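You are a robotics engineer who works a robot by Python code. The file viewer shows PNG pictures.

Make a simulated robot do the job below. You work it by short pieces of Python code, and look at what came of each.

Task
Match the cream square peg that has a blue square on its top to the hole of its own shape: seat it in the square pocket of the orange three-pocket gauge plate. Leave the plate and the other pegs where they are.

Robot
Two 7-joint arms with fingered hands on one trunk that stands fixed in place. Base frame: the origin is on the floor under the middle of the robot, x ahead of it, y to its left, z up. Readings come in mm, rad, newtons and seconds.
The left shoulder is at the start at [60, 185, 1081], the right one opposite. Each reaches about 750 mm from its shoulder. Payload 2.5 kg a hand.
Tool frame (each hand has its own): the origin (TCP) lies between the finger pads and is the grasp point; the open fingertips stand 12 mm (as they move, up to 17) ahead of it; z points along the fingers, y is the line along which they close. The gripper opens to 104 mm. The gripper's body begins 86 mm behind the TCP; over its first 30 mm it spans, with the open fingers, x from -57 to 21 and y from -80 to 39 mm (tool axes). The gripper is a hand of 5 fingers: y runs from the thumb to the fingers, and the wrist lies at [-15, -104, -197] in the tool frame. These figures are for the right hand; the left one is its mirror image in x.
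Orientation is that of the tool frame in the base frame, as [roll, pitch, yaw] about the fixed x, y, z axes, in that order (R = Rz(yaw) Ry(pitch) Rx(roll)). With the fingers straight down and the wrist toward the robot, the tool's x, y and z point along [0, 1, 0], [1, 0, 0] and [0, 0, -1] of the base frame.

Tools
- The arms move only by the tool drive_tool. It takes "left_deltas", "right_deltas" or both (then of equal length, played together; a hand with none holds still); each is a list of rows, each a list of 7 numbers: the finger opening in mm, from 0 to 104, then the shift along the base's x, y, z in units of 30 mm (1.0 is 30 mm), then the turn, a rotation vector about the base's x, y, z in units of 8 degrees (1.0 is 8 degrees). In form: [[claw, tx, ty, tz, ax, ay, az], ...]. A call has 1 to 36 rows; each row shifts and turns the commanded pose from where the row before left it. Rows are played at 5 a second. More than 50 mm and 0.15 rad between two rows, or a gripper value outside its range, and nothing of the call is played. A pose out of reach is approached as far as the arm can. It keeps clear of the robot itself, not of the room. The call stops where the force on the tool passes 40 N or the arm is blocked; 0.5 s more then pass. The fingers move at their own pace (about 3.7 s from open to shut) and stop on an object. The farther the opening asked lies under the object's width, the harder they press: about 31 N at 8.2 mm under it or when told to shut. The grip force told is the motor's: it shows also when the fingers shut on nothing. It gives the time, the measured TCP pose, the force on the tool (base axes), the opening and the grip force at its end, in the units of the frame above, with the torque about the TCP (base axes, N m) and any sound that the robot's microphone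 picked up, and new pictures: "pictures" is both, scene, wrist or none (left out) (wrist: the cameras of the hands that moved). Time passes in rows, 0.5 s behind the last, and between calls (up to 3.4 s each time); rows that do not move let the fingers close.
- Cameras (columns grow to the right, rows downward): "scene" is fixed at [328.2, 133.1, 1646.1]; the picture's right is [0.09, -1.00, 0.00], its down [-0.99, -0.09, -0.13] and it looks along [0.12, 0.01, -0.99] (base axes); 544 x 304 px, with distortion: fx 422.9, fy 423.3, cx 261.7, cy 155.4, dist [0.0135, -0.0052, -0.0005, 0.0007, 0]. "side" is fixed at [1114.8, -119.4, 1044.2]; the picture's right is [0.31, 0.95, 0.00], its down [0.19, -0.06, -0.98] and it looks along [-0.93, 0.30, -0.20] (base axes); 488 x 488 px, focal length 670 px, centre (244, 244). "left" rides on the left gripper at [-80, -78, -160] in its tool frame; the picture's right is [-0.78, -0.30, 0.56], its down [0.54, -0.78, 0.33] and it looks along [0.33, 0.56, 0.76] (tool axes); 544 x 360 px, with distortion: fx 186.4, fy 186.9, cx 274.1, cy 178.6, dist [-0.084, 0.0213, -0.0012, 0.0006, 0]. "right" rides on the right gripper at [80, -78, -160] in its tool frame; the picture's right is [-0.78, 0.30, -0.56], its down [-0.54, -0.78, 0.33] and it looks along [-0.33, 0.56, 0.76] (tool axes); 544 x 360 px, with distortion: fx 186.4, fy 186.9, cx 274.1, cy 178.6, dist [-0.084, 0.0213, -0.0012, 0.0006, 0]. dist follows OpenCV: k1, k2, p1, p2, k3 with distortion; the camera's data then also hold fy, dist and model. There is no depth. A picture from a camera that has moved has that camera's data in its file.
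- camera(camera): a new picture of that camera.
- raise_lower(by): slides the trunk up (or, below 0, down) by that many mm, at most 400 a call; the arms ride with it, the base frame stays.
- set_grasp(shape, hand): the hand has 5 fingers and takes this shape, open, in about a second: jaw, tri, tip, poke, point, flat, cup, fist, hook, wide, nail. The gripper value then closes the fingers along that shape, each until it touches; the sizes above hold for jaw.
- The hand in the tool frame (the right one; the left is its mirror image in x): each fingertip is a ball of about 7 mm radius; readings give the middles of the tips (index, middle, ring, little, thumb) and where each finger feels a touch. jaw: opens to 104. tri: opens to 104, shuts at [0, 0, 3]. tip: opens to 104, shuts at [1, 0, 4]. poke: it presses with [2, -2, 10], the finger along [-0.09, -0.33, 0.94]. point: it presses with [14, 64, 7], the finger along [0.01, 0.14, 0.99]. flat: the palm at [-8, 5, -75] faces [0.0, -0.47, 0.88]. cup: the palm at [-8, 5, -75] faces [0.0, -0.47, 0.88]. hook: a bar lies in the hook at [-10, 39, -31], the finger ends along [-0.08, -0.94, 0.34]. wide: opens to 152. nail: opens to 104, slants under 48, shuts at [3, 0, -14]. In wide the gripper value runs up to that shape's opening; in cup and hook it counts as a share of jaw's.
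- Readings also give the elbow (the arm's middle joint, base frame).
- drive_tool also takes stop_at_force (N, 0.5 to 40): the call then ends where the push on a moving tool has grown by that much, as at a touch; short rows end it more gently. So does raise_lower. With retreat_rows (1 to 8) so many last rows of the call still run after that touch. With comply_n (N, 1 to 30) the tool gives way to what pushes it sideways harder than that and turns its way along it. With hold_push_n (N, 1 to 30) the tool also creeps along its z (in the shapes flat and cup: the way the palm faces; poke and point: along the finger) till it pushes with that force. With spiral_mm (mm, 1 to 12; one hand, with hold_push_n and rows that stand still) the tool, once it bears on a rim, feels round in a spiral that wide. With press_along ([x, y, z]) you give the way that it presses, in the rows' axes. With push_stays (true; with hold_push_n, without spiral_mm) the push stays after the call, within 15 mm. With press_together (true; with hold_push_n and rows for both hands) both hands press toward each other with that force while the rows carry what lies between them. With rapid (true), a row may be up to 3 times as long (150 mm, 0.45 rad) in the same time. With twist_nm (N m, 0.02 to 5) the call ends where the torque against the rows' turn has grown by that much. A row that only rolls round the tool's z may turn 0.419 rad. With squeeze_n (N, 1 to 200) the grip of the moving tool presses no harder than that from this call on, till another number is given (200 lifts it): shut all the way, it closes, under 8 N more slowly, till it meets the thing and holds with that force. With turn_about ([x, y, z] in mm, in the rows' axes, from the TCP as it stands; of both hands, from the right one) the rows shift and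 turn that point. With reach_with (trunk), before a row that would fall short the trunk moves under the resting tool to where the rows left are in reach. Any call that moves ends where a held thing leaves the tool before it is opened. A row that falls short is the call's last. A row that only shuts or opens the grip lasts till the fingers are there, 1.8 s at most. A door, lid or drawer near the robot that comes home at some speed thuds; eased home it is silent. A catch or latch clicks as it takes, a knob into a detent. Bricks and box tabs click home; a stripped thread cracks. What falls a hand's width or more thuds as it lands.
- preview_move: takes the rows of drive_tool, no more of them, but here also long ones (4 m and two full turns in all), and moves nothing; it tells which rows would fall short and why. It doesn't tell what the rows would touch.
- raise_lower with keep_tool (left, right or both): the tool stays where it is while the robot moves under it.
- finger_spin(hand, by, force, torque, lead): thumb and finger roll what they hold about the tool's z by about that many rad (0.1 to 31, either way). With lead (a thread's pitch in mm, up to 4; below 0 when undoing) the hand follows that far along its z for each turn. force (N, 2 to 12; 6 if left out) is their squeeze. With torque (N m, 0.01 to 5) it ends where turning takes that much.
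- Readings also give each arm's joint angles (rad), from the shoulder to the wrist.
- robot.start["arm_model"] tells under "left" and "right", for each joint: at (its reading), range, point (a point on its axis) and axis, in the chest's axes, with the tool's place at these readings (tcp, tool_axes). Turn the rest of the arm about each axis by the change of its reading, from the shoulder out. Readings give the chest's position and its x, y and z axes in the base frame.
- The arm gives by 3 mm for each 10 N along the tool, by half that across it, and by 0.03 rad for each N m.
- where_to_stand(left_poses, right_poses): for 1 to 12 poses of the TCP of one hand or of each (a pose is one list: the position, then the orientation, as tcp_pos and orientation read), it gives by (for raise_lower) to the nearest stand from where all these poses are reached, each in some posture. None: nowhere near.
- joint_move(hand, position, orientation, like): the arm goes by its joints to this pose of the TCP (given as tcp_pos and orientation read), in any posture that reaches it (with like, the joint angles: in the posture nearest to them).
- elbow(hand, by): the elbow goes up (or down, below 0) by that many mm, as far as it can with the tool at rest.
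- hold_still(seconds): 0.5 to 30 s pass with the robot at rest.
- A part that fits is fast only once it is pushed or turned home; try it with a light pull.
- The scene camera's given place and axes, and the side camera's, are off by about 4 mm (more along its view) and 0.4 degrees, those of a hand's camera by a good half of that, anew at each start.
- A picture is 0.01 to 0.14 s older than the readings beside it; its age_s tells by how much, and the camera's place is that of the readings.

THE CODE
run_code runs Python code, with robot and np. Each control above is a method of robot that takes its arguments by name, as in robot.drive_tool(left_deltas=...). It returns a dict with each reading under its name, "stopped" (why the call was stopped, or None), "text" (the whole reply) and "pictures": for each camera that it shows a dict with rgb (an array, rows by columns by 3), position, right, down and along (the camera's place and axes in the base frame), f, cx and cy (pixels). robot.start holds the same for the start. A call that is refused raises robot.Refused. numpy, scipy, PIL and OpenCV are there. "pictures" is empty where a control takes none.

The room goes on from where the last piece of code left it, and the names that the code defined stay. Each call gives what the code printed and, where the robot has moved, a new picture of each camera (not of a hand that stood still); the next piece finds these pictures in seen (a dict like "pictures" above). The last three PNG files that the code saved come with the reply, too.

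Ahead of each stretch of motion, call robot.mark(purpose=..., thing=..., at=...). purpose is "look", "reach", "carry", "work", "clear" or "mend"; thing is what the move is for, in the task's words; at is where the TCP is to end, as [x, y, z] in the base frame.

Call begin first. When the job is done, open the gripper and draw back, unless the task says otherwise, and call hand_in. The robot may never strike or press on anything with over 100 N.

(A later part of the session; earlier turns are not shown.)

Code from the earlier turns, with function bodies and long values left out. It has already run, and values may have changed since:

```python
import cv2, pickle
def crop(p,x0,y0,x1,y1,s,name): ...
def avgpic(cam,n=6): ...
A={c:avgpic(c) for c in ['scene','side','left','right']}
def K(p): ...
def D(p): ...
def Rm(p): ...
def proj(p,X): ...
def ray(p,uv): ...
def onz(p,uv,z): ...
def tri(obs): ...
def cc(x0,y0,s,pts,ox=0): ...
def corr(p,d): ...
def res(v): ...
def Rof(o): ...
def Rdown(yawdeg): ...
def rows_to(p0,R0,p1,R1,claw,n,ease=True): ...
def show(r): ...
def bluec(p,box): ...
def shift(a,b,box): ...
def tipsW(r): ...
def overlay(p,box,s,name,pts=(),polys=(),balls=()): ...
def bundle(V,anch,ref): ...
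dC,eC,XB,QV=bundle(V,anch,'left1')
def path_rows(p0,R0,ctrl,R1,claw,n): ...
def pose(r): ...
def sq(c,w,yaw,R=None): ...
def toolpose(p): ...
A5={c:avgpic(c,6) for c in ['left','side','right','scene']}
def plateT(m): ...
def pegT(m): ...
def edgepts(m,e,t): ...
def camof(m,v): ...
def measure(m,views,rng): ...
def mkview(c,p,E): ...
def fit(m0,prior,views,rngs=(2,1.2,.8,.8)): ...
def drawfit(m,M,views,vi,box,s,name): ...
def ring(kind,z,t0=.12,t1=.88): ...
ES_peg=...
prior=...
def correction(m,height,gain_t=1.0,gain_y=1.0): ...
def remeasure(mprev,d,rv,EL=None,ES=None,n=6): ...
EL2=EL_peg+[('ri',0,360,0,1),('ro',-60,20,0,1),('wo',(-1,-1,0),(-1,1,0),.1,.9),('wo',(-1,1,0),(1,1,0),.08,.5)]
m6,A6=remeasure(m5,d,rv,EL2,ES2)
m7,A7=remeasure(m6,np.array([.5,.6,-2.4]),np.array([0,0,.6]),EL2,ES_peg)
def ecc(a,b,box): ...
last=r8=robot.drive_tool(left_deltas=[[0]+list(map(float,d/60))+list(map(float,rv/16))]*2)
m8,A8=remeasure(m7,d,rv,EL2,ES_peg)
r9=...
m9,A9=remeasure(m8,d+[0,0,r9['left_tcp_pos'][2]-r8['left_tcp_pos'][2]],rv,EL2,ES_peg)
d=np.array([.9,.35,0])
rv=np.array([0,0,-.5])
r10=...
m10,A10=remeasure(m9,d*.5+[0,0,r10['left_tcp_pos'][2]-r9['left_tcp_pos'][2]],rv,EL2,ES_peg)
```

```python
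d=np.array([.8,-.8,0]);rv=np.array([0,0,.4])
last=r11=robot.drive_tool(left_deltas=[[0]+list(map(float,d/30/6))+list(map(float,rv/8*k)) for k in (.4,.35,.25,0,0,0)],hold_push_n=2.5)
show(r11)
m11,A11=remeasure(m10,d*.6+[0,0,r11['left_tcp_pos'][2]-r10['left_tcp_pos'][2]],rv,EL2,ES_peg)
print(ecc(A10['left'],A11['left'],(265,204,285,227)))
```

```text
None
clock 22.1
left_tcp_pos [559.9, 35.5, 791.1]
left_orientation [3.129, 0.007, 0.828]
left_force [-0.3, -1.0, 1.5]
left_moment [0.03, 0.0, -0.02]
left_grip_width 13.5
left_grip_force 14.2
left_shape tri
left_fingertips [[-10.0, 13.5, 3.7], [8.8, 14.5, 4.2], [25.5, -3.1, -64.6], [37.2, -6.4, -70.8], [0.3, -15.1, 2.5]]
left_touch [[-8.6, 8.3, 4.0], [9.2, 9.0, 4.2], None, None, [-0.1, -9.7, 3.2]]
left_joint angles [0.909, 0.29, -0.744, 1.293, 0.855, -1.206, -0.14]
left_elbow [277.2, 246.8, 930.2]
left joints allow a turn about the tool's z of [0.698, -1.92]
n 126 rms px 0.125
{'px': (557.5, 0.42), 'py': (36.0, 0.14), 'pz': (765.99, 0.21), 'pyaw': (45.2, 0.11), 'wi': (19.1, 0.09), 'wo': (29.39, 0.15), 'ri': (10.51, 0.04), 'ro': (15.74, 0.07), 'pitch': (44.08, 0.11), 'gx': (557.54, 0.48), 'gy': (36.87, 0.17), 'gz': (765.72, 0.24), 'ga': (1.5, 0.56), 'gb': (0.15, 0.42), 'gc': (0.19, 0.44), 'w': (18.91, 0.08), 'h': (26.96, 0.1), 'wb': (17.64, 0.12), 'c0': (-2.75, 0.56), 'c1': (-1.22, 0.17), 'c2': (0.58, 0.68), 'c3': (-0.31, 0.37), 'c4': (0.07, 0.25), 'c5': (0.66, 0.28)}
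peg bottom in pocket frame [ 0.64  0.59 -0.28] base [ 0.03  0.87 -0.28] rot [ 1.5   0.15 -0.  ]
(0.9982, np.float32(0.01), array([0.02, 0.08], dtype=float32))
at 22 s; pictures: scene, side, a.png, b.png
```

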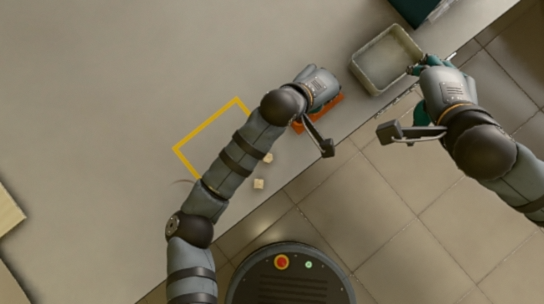

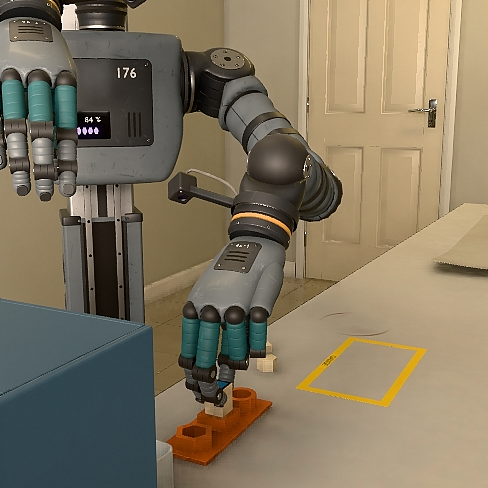

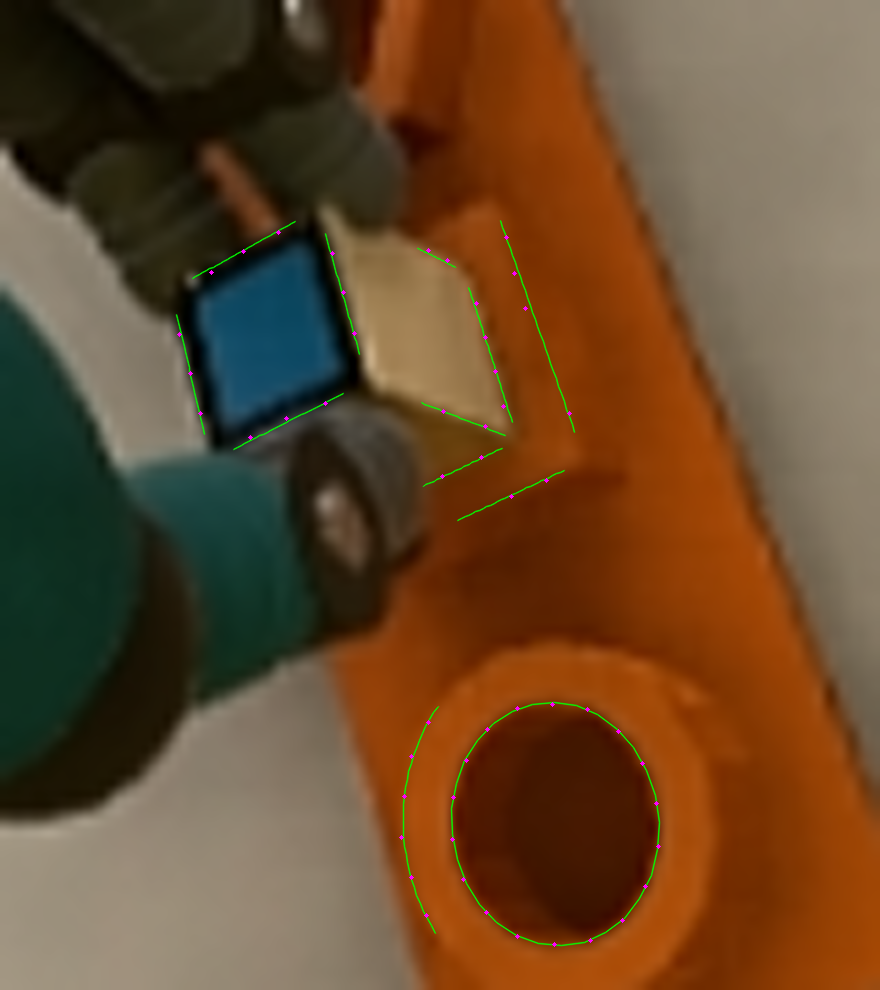

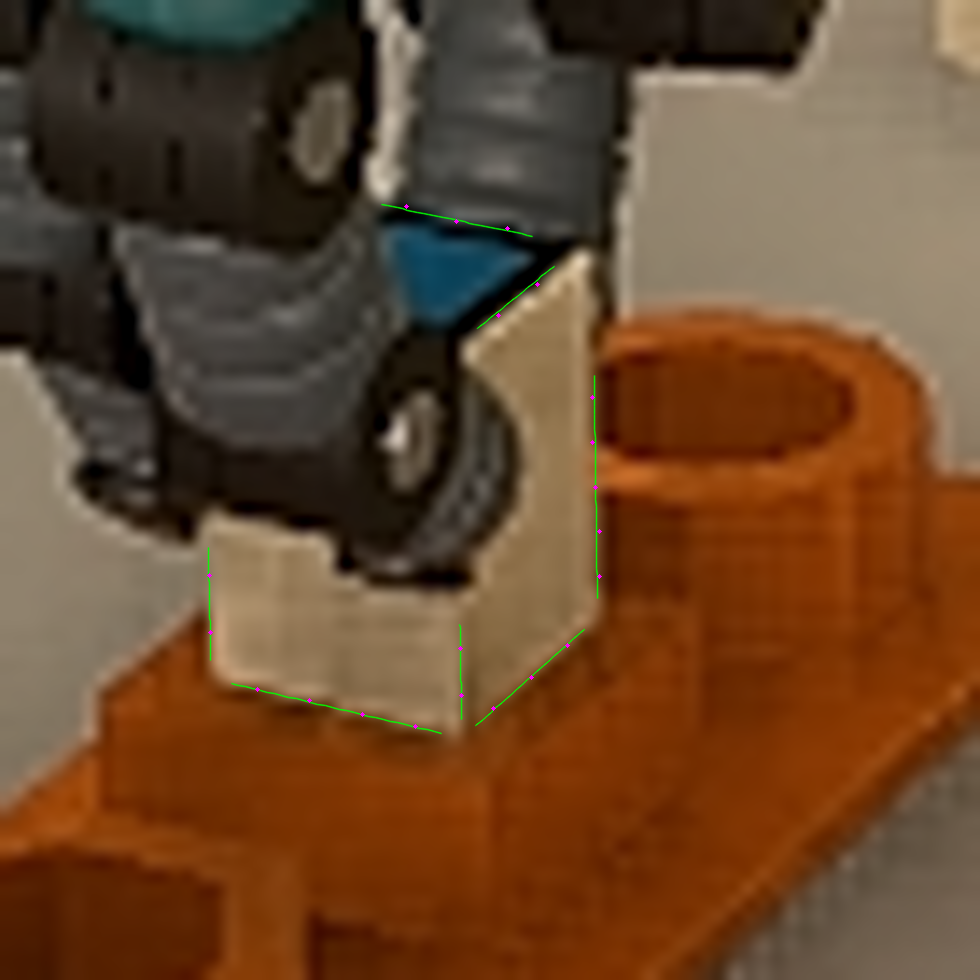

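```python
_edgepts0=edgepts
def edgepts(m,e,t):
    kind,a,b=e[:3]
    if kind=='hx':
        t=np.asarray(t)[:,None]; v=lambda k:np.array([m['rh']*np.cos(np.radians(k)),-m['pitch']+m['rh']*np.sin(np.radians(k)),0])
        o,R=plateT(m); return o+R.apply(v(a)*(1-t)+v(b)*t)
    if kind=='pl':
        t=np.asarray(t)[:,None]; L=np.array(a,float)*(1-t)+np.array(b,float)*t
        o,R=plateT(m); return o+R.apply(L*[m['pw']/2,m['plen']/2,1])
    return _edgepts0(m,e,t)
HX=[('hx',k,k+60,.15,.85) for k in range(0,360,60)]
ES3=ES_peg+HX+[('ri',-70,130,0,1),('ro',30,130,0,1),('wo',(-1,-1,0),(-1,1,0),.08,.55),('pl',(1,-1,-12),(1,1,-12),.03,.97),('pl',(1,1,-12),(-1,1,-12),.05,.3)]
EL3=EL2+[('pl',(-1,-1,-12),(-1,1,-12),.03,.97)][:0]+[('hx',120,180,.15,.85),('hx',180,240,.15,.85)]
def fullfit(mprev,Ax,EL,ES,loose=False,**upd):
    m0=dict(mprev); m0.update(c0=mprev['c0']*.5,c1=mprev['c1']*.5,c2=0,c3=0,c4=0,c5=0); m0.update(geo); m0.update(upd)
    pr=dict(prior); pr.update(px=3,py=3,pyaw=3,pz=.05,w=.1,h=.1,wb=.15,ri=.05,ro=.08,wi=.1,wo=.1,pitch=.05)
    pr.update(dict(rh=1,pw=1,plen=1) if loose else dict(rh=.03,pw=.03,plen=.03))
    vs=[mkview('left',Ax['left'],EL),mkview('side',Ax['side'],ES)]
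    m,M=fit(m0,pr,vs,(1.8,1.2,.8,.8))
    drawfit(m,M,vs,0,(250,175,330,275),10,'a.png');drawfit(m,M,vs,1,(165,365,280,470),9,'b.png')
    return m
geo={k:m6[k] for k in ('pz','wi','wo','ri','ro','pitch','w','h','wb')}; geo.update(rh=12.,pw=50.,plen=132.)
f9=fullfit(m9,A9,EL3,ES3,True); geo.update({k:f9[k] for k in('rh','pw','plen')})
f10=fullfit(m10,A10,EL3,ES3)
f11=fullfit(m11,A11,EL3,ES3,px=558,py=36.5)
```

```text
n 130 rms px 0.133
{'px': (557.44, 0.14), 'py': (35.95, 0.07), 'pz': (765.98, 0.05), 'pyaw': (45.3, 0.07), 'wi': (19.08, 0.1), 'wo': (29.44, 0.09), 'ri': (10.53, 0.04), 'ro': (15.8, 0.07), 'pitch': (44.07, 0.04), 'gx': (556.76, 0.21), 'gy': (35.75, 0.11), 'gz': (766.2, 0.12), 'ga': (1.17, 0.53), 'gb': (1.13, 0.34), 'gc': (1.17, 0.53), 'w': (18.76, 0.1), 'h': (26.94, 0.09), 'wb': (17.7, 0.12), 'c0': (-1.22, 0.27), 'c1': (0.23, 0.1), 'c2': (0.63, 0.46), 'c3': (-0.14, 0.23), 'c4': (-0.01, 0.23), 'c5': (0.32, 0.17), 'rh': (11.64, 0.08), 'pw': (51.03, 0.19), 'plen': (130.76, 0.54)}
peg bottom in pocket frame [-0.61  0.34  0.23] base [-0.67 -0.19  0.23] rot [1.17 1.13 0.87]
n 132 rms px 0.134
{'px': (557.52, 0.12), 'py': (36.09, 0.07), 'pz': (765.98, 0.05), 'pyaw': (45.12, 0.07), 'wi': (19.08, 0.1), 'wo': (29.45, 0.09), 'ri': (10.52, 0.04), 'ro': (15.79, 0.07), 'pitch': (44.07, 0.04), 'gx': (556.95, 0.21), 'gy': (36.67, 0.11), 'gz': (766.02, 0.11), 'ga': (1.54, 0.51), 'gb': (0.41, 0.34), 'gc': (-0.92, 0.45), 'w': (18.65, 0.11), 'h': (26.96, 0.09), 'wb': (17.65, 0.11), 'c0': (-0.22, 0.26), 'c1': (-0.44, 0.1), 'c2': (0.44, 0.46), 'c3': (-0.22, 0.25), 'c4': (-0.02, 0.23), 'c5': (0.11, 0.15), 'rh': (11.64, 0.03), 'pw': (51.03, 0.03), 'plen': (130.76, 0.03)}
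peg bottom in pocket frame [0.01 0.81 0.04] base [-0.57  0.58  0.04] rot [ 1.54  0.41 -1.04]
n 132 rms px 0.139
{'px': (558.31, 0.13), 'py': (36.39, 0.08), 'pz': (765.98, 0.05), 'pyaw': (45.14, 0.09), 'wi': (19.08, 0.1), 'wo': (29.46, 0.09), 'ri': (10.54, 0.04), 'ro': (15.78, 0.07), 'pitch': (44.07, 0.04), 'gx': (558.07, 0.21), 'gy': (36.81, 0.1), 'gz': (765.98, 0.11), 'ga': (1.55, 0.54), 'gb': (0.22, 0.34), 'gc': (-0.33, 0.43), 'w': (18.86, 0.08), 'h': (26.96, 0.09), 'wb': (17.67, 0.12), 'c0': (-2.4, 0.26), 'c1': (-1.16, 0.1), 'c2': (1.16, 0.46), 'c3': (-0.17, 0.24), 'c4': (0.02, 0.23), 'c5': (0.3, 0.17), 'rh': (11.67, 0.04), 'pw': (51.03, 0.03), 'plen': (130.76, 0.03)}
peg bottom in pocket frame [ 0.12  0.47 -0.  ] base [-0.25  0.42 -0.  ] rot [ 1.55  0.22 -0.47]
at 22 s; pictures: a.png, b.png
```

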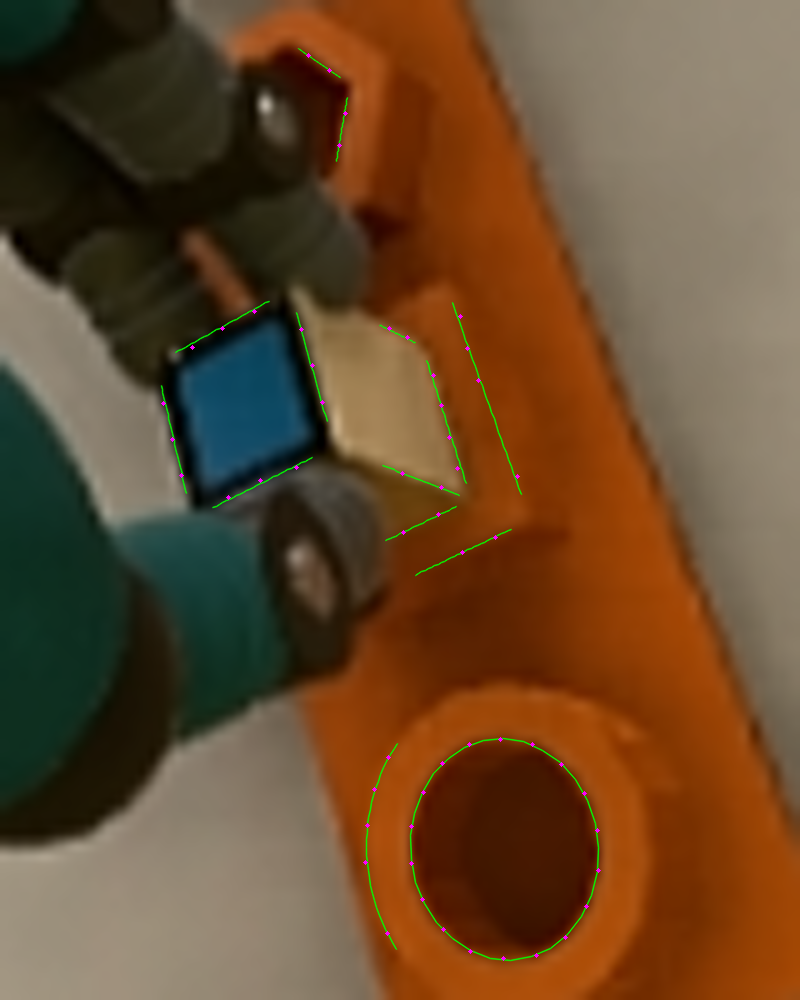

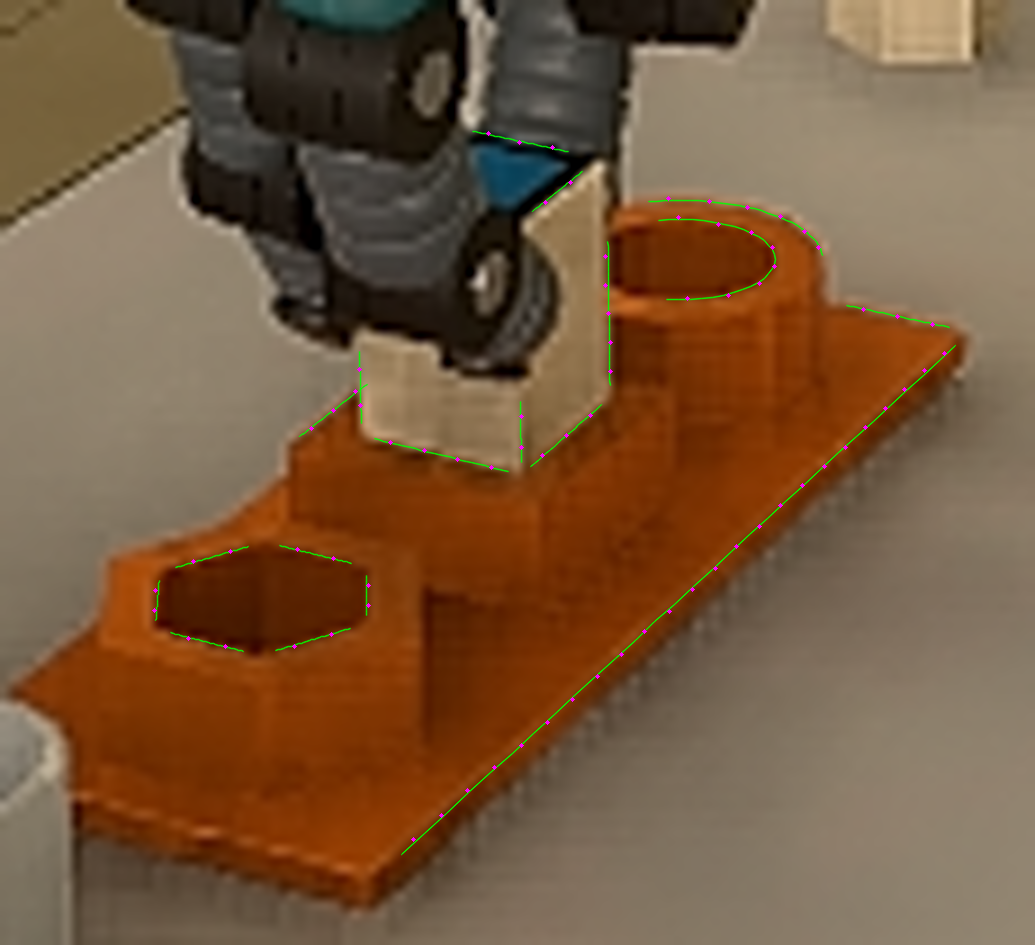

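```python
d=np.array([.3,-.85,0]);rv=np.array([0,0,0.])
last=r12=robot.drive_tool(left_deltas=[[0]+list(map(float,d/30/5))+[0,0,0]]*5+[[0]*7],hold_push_n=3.5)
show(r12)
A12={c:avgpic(c,6) for c in ['left','side']}
dz=r12['left_tcp_pos'][2]-790.4
if dz>-2: f12=fullfit(f11,A12,EL3,ES3)
else: crop(A12['left'],250,175,330,275,10,'a.png');crop(A12['side'],165,365,280,470,9,'b.png')
```

```text
None
clock 23.5
left_tcp_pos [560.8, 33.9, 788.8]
left_orientation [3.131, 0.007, 0.828]
left_force [-0.4, -0.3, -0.1]
left_moment [0.02, -0.01, 0.0]
left_grip_width 13.4
left_grip_force 14.1
left_shape tri
left_fingertips [[-9.2, 11.9, 4.0], [8.8, 14.5, 4.2], [25.5, -3.1, -64.6], [37.2, -6.4, -70.8], [0.2, -15.8, 3.2]]
left_touch [[-8.4, 7.5, 4.6], [8.9, 9.0, 4.1], None, None, [-0.3, -9.4, 2.5]]
left_joint angles [0.906, 0.286, -0.745, 1.29, 0.853, -1.201, -0.141]
left_elbow [275.2, 249.4, 929.6]
left joints allow a turn about the tool's z of [0.698, -1.92]
n 124 rms px 0.14
{'px': (558.9, 0.13), 'py': (35.9, 0.07), 'pz': (765.97, 0.05), 'pyaw': (44.65, 0.07), 'wi': (19.08, 0.1), 'wo': (29.46, 0.09), 'ri': (10.53, 0.04), 'ro': (15.76, 0.07), 'pitch': (44.05, 0.05), 'gx': (558.97, 0.22), 'gy': (35.96, 0.11), 'gz': (765.53, 0.12), 'ga': (-1.65, 0.51), 'gb': (-2.26, 0.35), 'gc': (-1.25, 0.42), 'w': (18.89, 0.08), 'h': (27.02, 0.09), 'wb': (16.99, 0.16), 'c0': (-1.28, 0.26), 'c1': (-0.57, 0.1), 'c2': (0.5, 0.45), 'c3': (-0.0, 0.2), 'c4': (-0.05, 0.23), 'c5': (0.14, 0.15), 'rh': (11.65, 0.03), 'pw': (51.02, 0.03), 'plen': (130.76, 0.03)}
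peg bottom in pocket frame [ 0.1  -0.01 -0.44] base [ 0.08  0.06 -0.44] rot [-1.65 -2.27 -0.9 ]
at 24 s; pictures: scene, side, a.png, b.png
```

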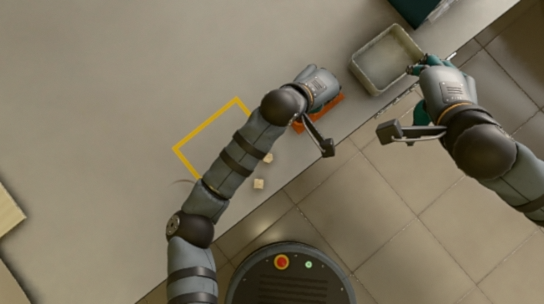

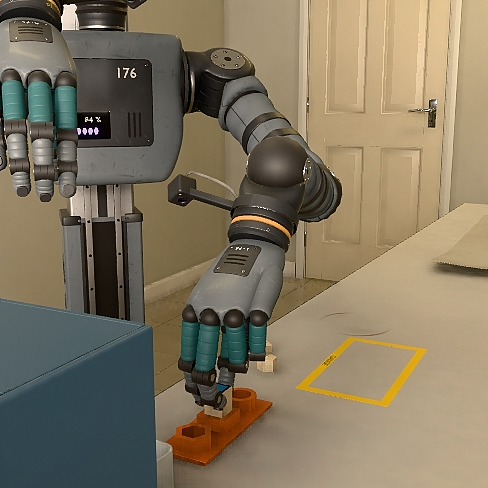

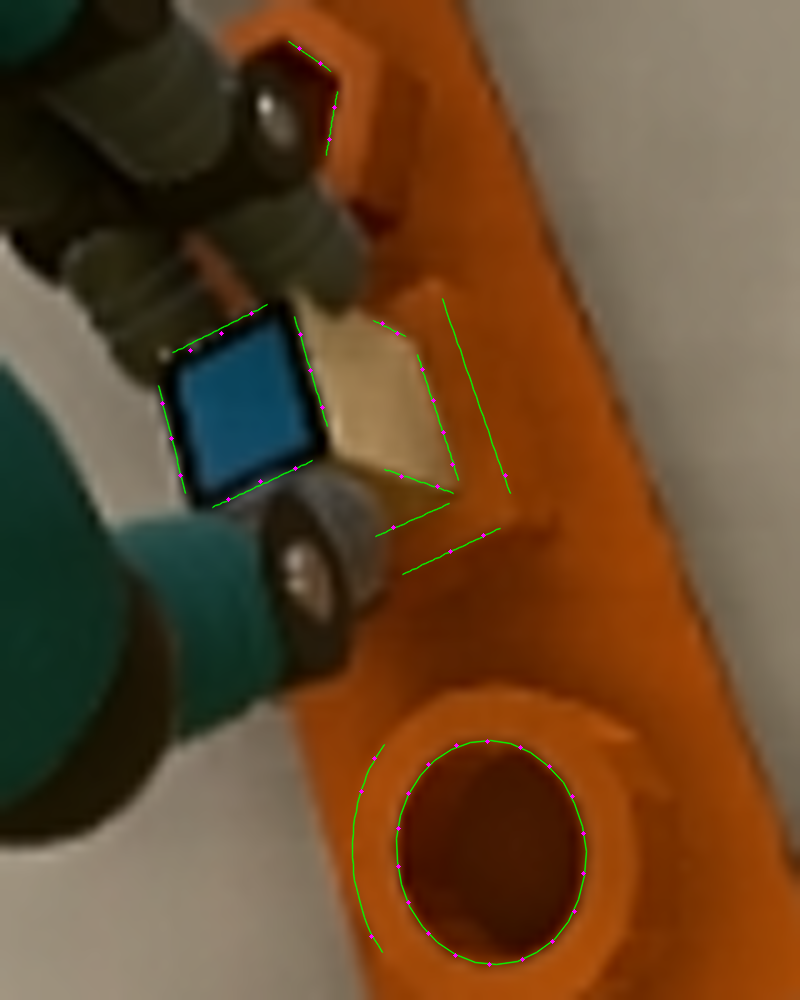

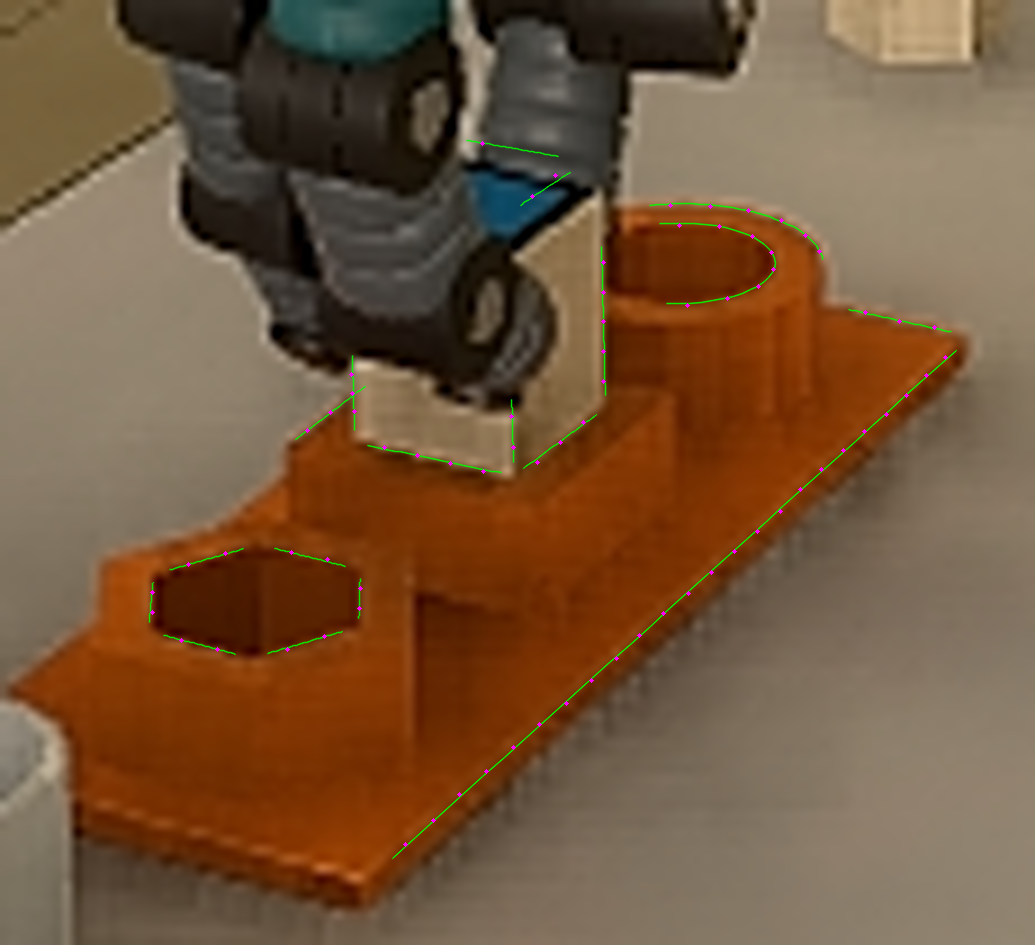

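```python
robot.mark(purpose='work',thing='cream square peg with the blue square',at=[560.2,34.2,778.5])
zs=[1.2,1.5,1.5,1.5,1.2,1,1,.8,.8,.8,.8,.8]
rows=[[0,(-.5/4/30 if i<4 else 0),(.3/4/30 if i<4 else 0),-z/30]+([-.5/4/8,-.5/4/8,0] if i<4 else [0,0,0]) for i,z in enumerate(zs)]
last=r13=robot.drive_tool(left_deltas=rows,stop_at_force=7)
show(r13)
A13={c:avgpic(c,6) for c in ['left','side']}
top=lambda z:sq([558.9,35.9,z],17.6,44.7)
overlay(corr(A13['side'],dC['side']),(180,375,265,450),12,'b.png',polys=[(top(781),(0,255,0))])
crop(A13['left'],240,175,320,275,10,'a.png')
```

```text
None
clock 26.1
left_tcp_pos [560.2, 35.1, 777.8]
left_orientation [3.117, 0.005, 0.827]
left_force [-0.8, 1.0, 4.3]
left_moment [0.0, 0.0, 0.04]
left_grip_width 13.4
left_grip_force 13.9
left_shape tri
left_fingertips [[-9.2, 11.9, 4.0], [8.8, 14.5, 4.2], [25.5, -3.1, -64.6], [37.2, -6.4, -70.8], [0.2, -15.8, 3.2]]
left_touch [[-9.7, 7.7, 4.1], [8.4, 9.2, 3.6], None, None, [0.1, -11.1, 3.2]]
left_joint angles [0.881, 0.29, -0.744, 1.285, 0.85, -1.162, -0.155]
left_elbow [270.2, 248.0, 926.2]
left joints allow a turn about the tool's z of [0.698, -1.92]
at 26 s; pictures: scene, left, side, b.png, a.png
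```

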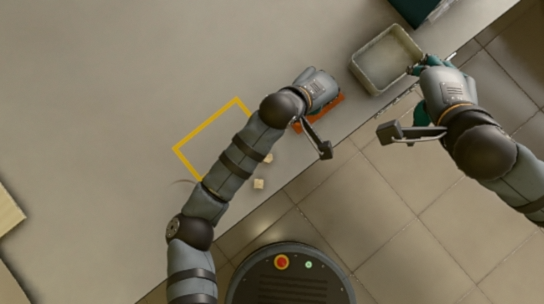

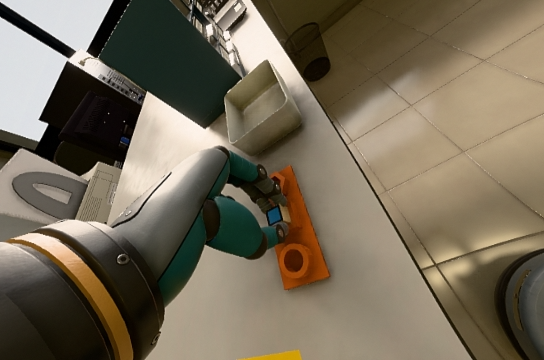

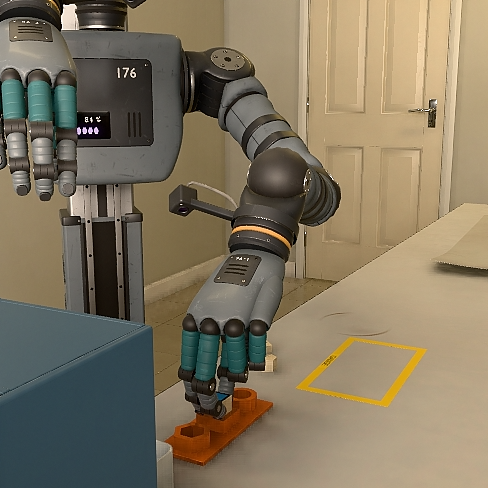

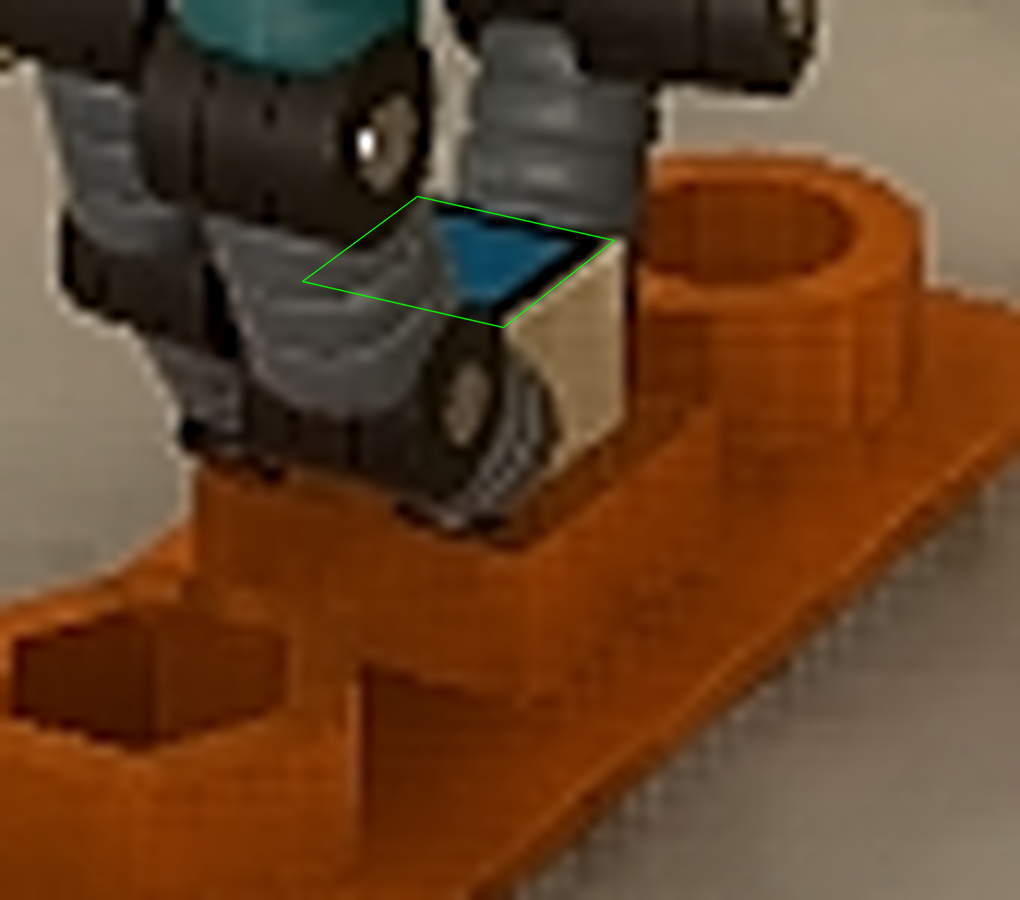

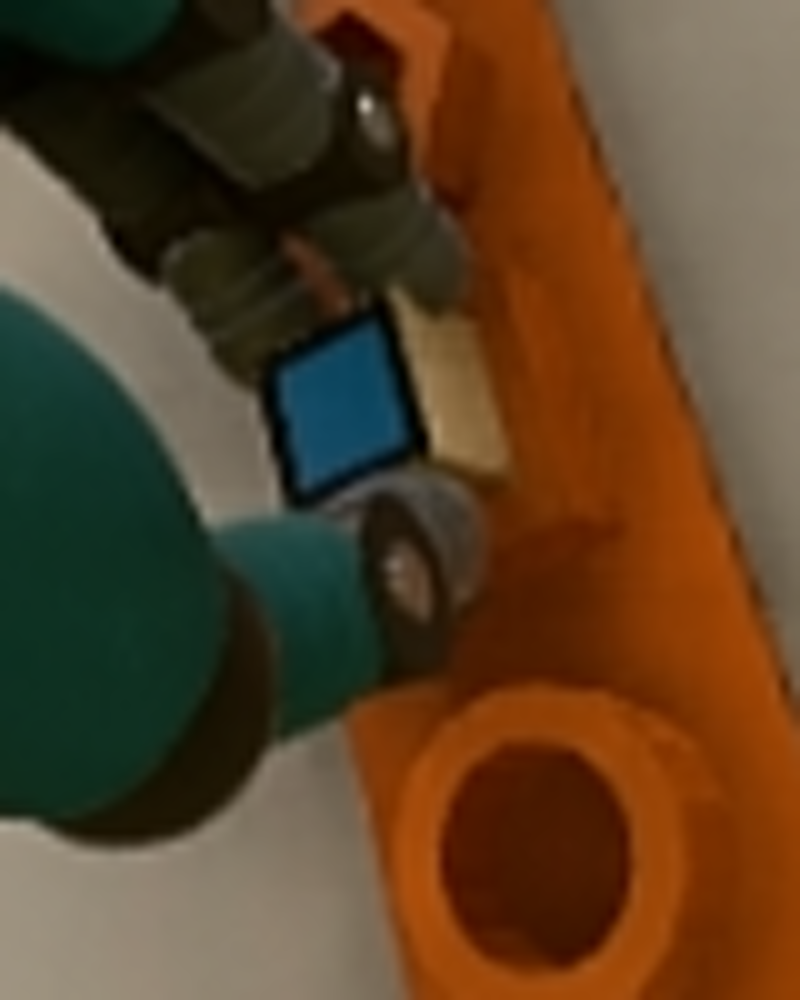

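```python
robot.mark(purpose='clear',thing='cream square peg with the blue square',at=[490,170,900])
r14=robot.drive_tool(left_deltas=[[29,0,0,.8/30,0,0,0],[29,0,0,0,0,0,0],[29,0,0,0,0,0,0]])
show(r14)
if r14['stopped'] is None and r14['left_grip_width']>24:
    pc,Rc=pose(r14)
    last=r15=robot.drive_tool(left_deltas=path_rows(pc,Rc,[pc+[0,0,60],pc+[0,0,120],[490,170,900]],Rc,40,12))
    show(r15)
    A15={c:avgpic(c,6) for c in ['left','side','scene','right']}
    overlay(corr(A15['side'],dC['side']),(160,330,290,470),7,'b.png',polys=[(top(781),(0,255,0))]+[([XB['p'+k] for k in 'TRBL'],(0,255,255))])
    crop(A15['right'],105,160,205,215,10,'a.png');crop(A15['scene'],240,70,360,200,7,'c.png')
```

```text
None
clock 28.6
left_tcp_pos [561.2, 34.4, 776.0]
left_orientation [3.121, 0.007, 0.828]
left_force [-0.4, -0.5, -0.6]
left_mean force [0.36, -0.14, -0.09]
left_moment [-0.01, -0.04, 0.0]
left_grip_width 28.6
left_grip_force 0.0
left_shape tri
left_fingertips [[-8.6, 20.8, 3.7], [8.9, 21.8, 3.7], [25.4, -7.0, -55.4], [37.0, -7.2, -62.7], [0.5, -22.7, 2.2]]
left_joint angles [0.878, 0.29, -0.745, 1.281, 0.848, -1.161, -0.157]
left_elbow [273.3, 251.3, 922.5]
left joints allow a turn about the tool's z of [0.698, -1.92]
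None
clock 32.2
left_tcp_pos [487.1, 171.4, 900.0]
left_orientation [3.111, 0.013, 0.83]
left_force [0.3, -0.3, -0.1]
left_moment [0.0, -0.02, -0.01]
left_grip_width 38.6
left_grip_force 0.1
left_shape tri
left_fingertips [[-9.3, 26.9, 4.0], [8.3, 27.0, 3.9], [25.6, -6.9, -54.9], [36.5, -8.0, -62.8], [0.5, -28.5, 3.4]]
left_joint angles [0.836, 0.733, -0.436, 1.785, 1.187, -1.515, -0.124]
left_elbow [224.4, 357.2, 955.7]
left joints allow a turn about the tool's z of [1.745, -3.491]
at 32 s; pictures: scene, left, side, b.png, a.png, c.png
```

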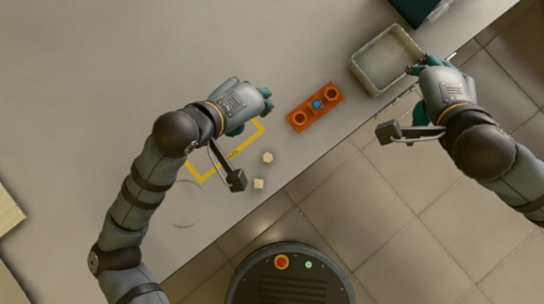

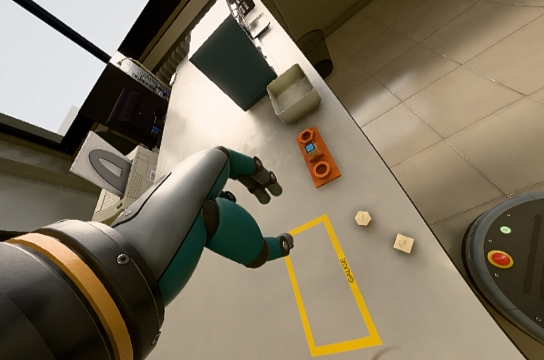

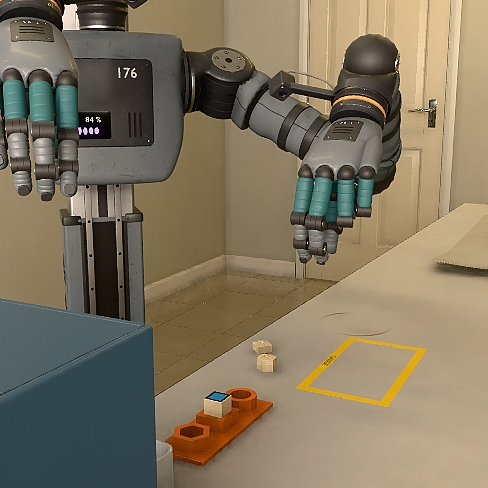

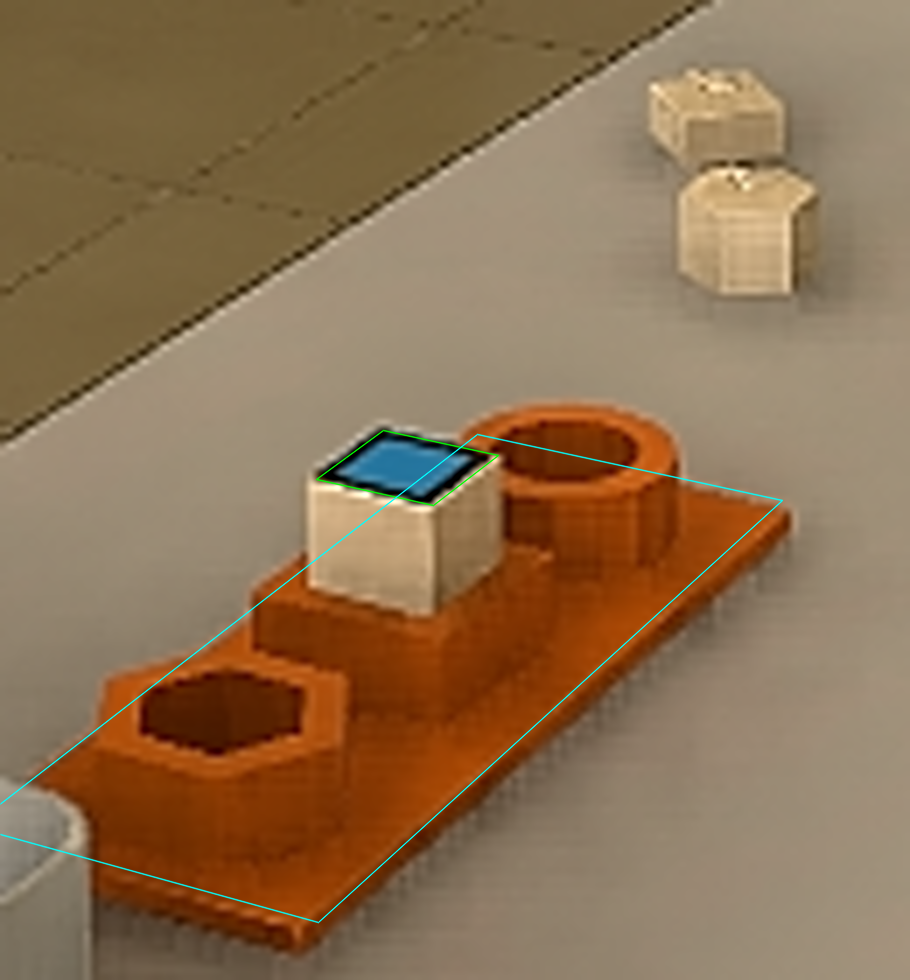

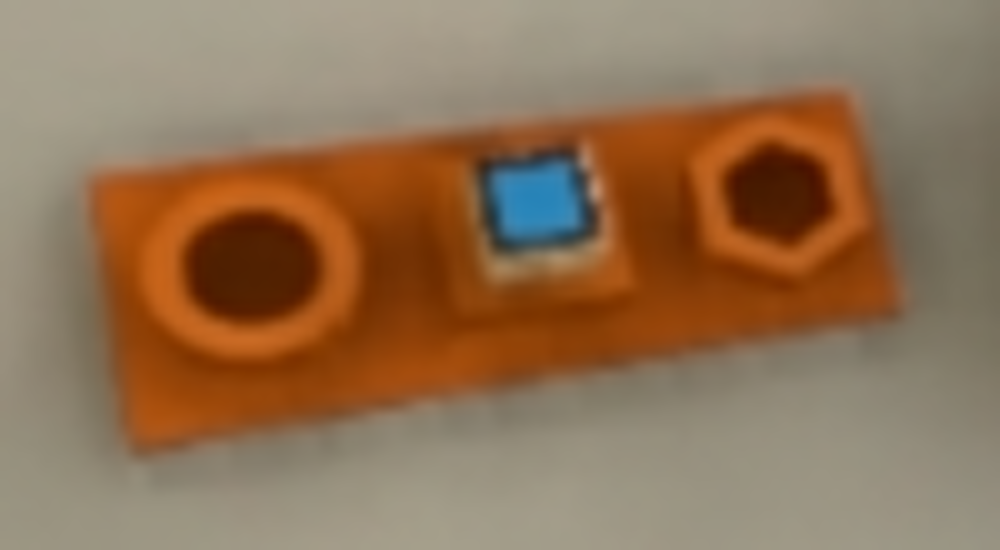

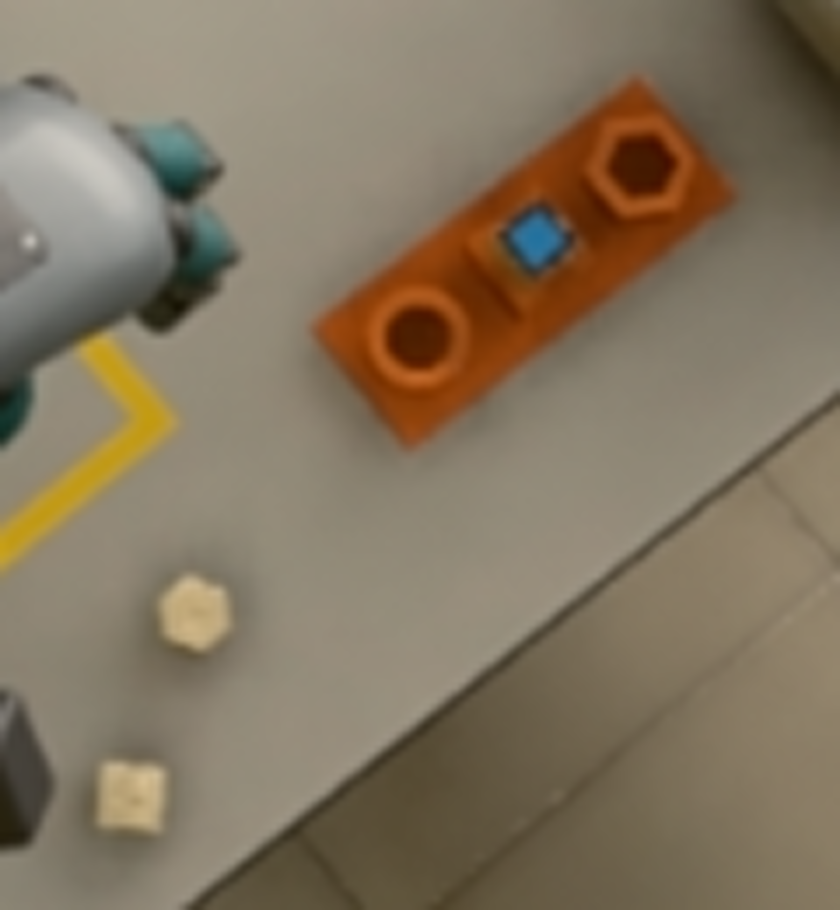

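```python
bb={'scene':(308,96,325,112),'side':(203,388,232,405)}
print(tri([(corr(A15[c],dC[c]),bluec(A15[c],bb[c])) for c in bb]))
m0=dict(f12);m0.update(geo);m0.update(pyaw=43.5)
vs=[mkview('side',A15['side'],HX+[('ri',-70,130,0,1),('pl',(1,-1,-12),(1,1,-12),.03,.97)])]
mf,_=fit(m0,dict(px=3,py=3,pyaw=3),vs)
print(shift(A['scene'],A15['scene'],(250,148,278,194)))
```

```text
(array([558.49064072,  35.34008884, 780.94742526]), [array([-0.07, -0.03]), array([-0.18, -0.  ])])
n 46 rms px 0.104
{'px': (558.76, 0.09), 'py': (35.2, 0.08), 'pyaw': (43.43, 0.07)}
peg bottom in pocket frame [ 0.68  0.41 -0.45] base [ 0.21  0.76 -0.45] rot [-1.62 -2.29  0.32]
(0.9981, array([ 0.001, -0.005], dtype=float32))
at 32 s; pictures: none, as the robot has not moved
```

Request:
hand_in()

```text
Handed in.
```

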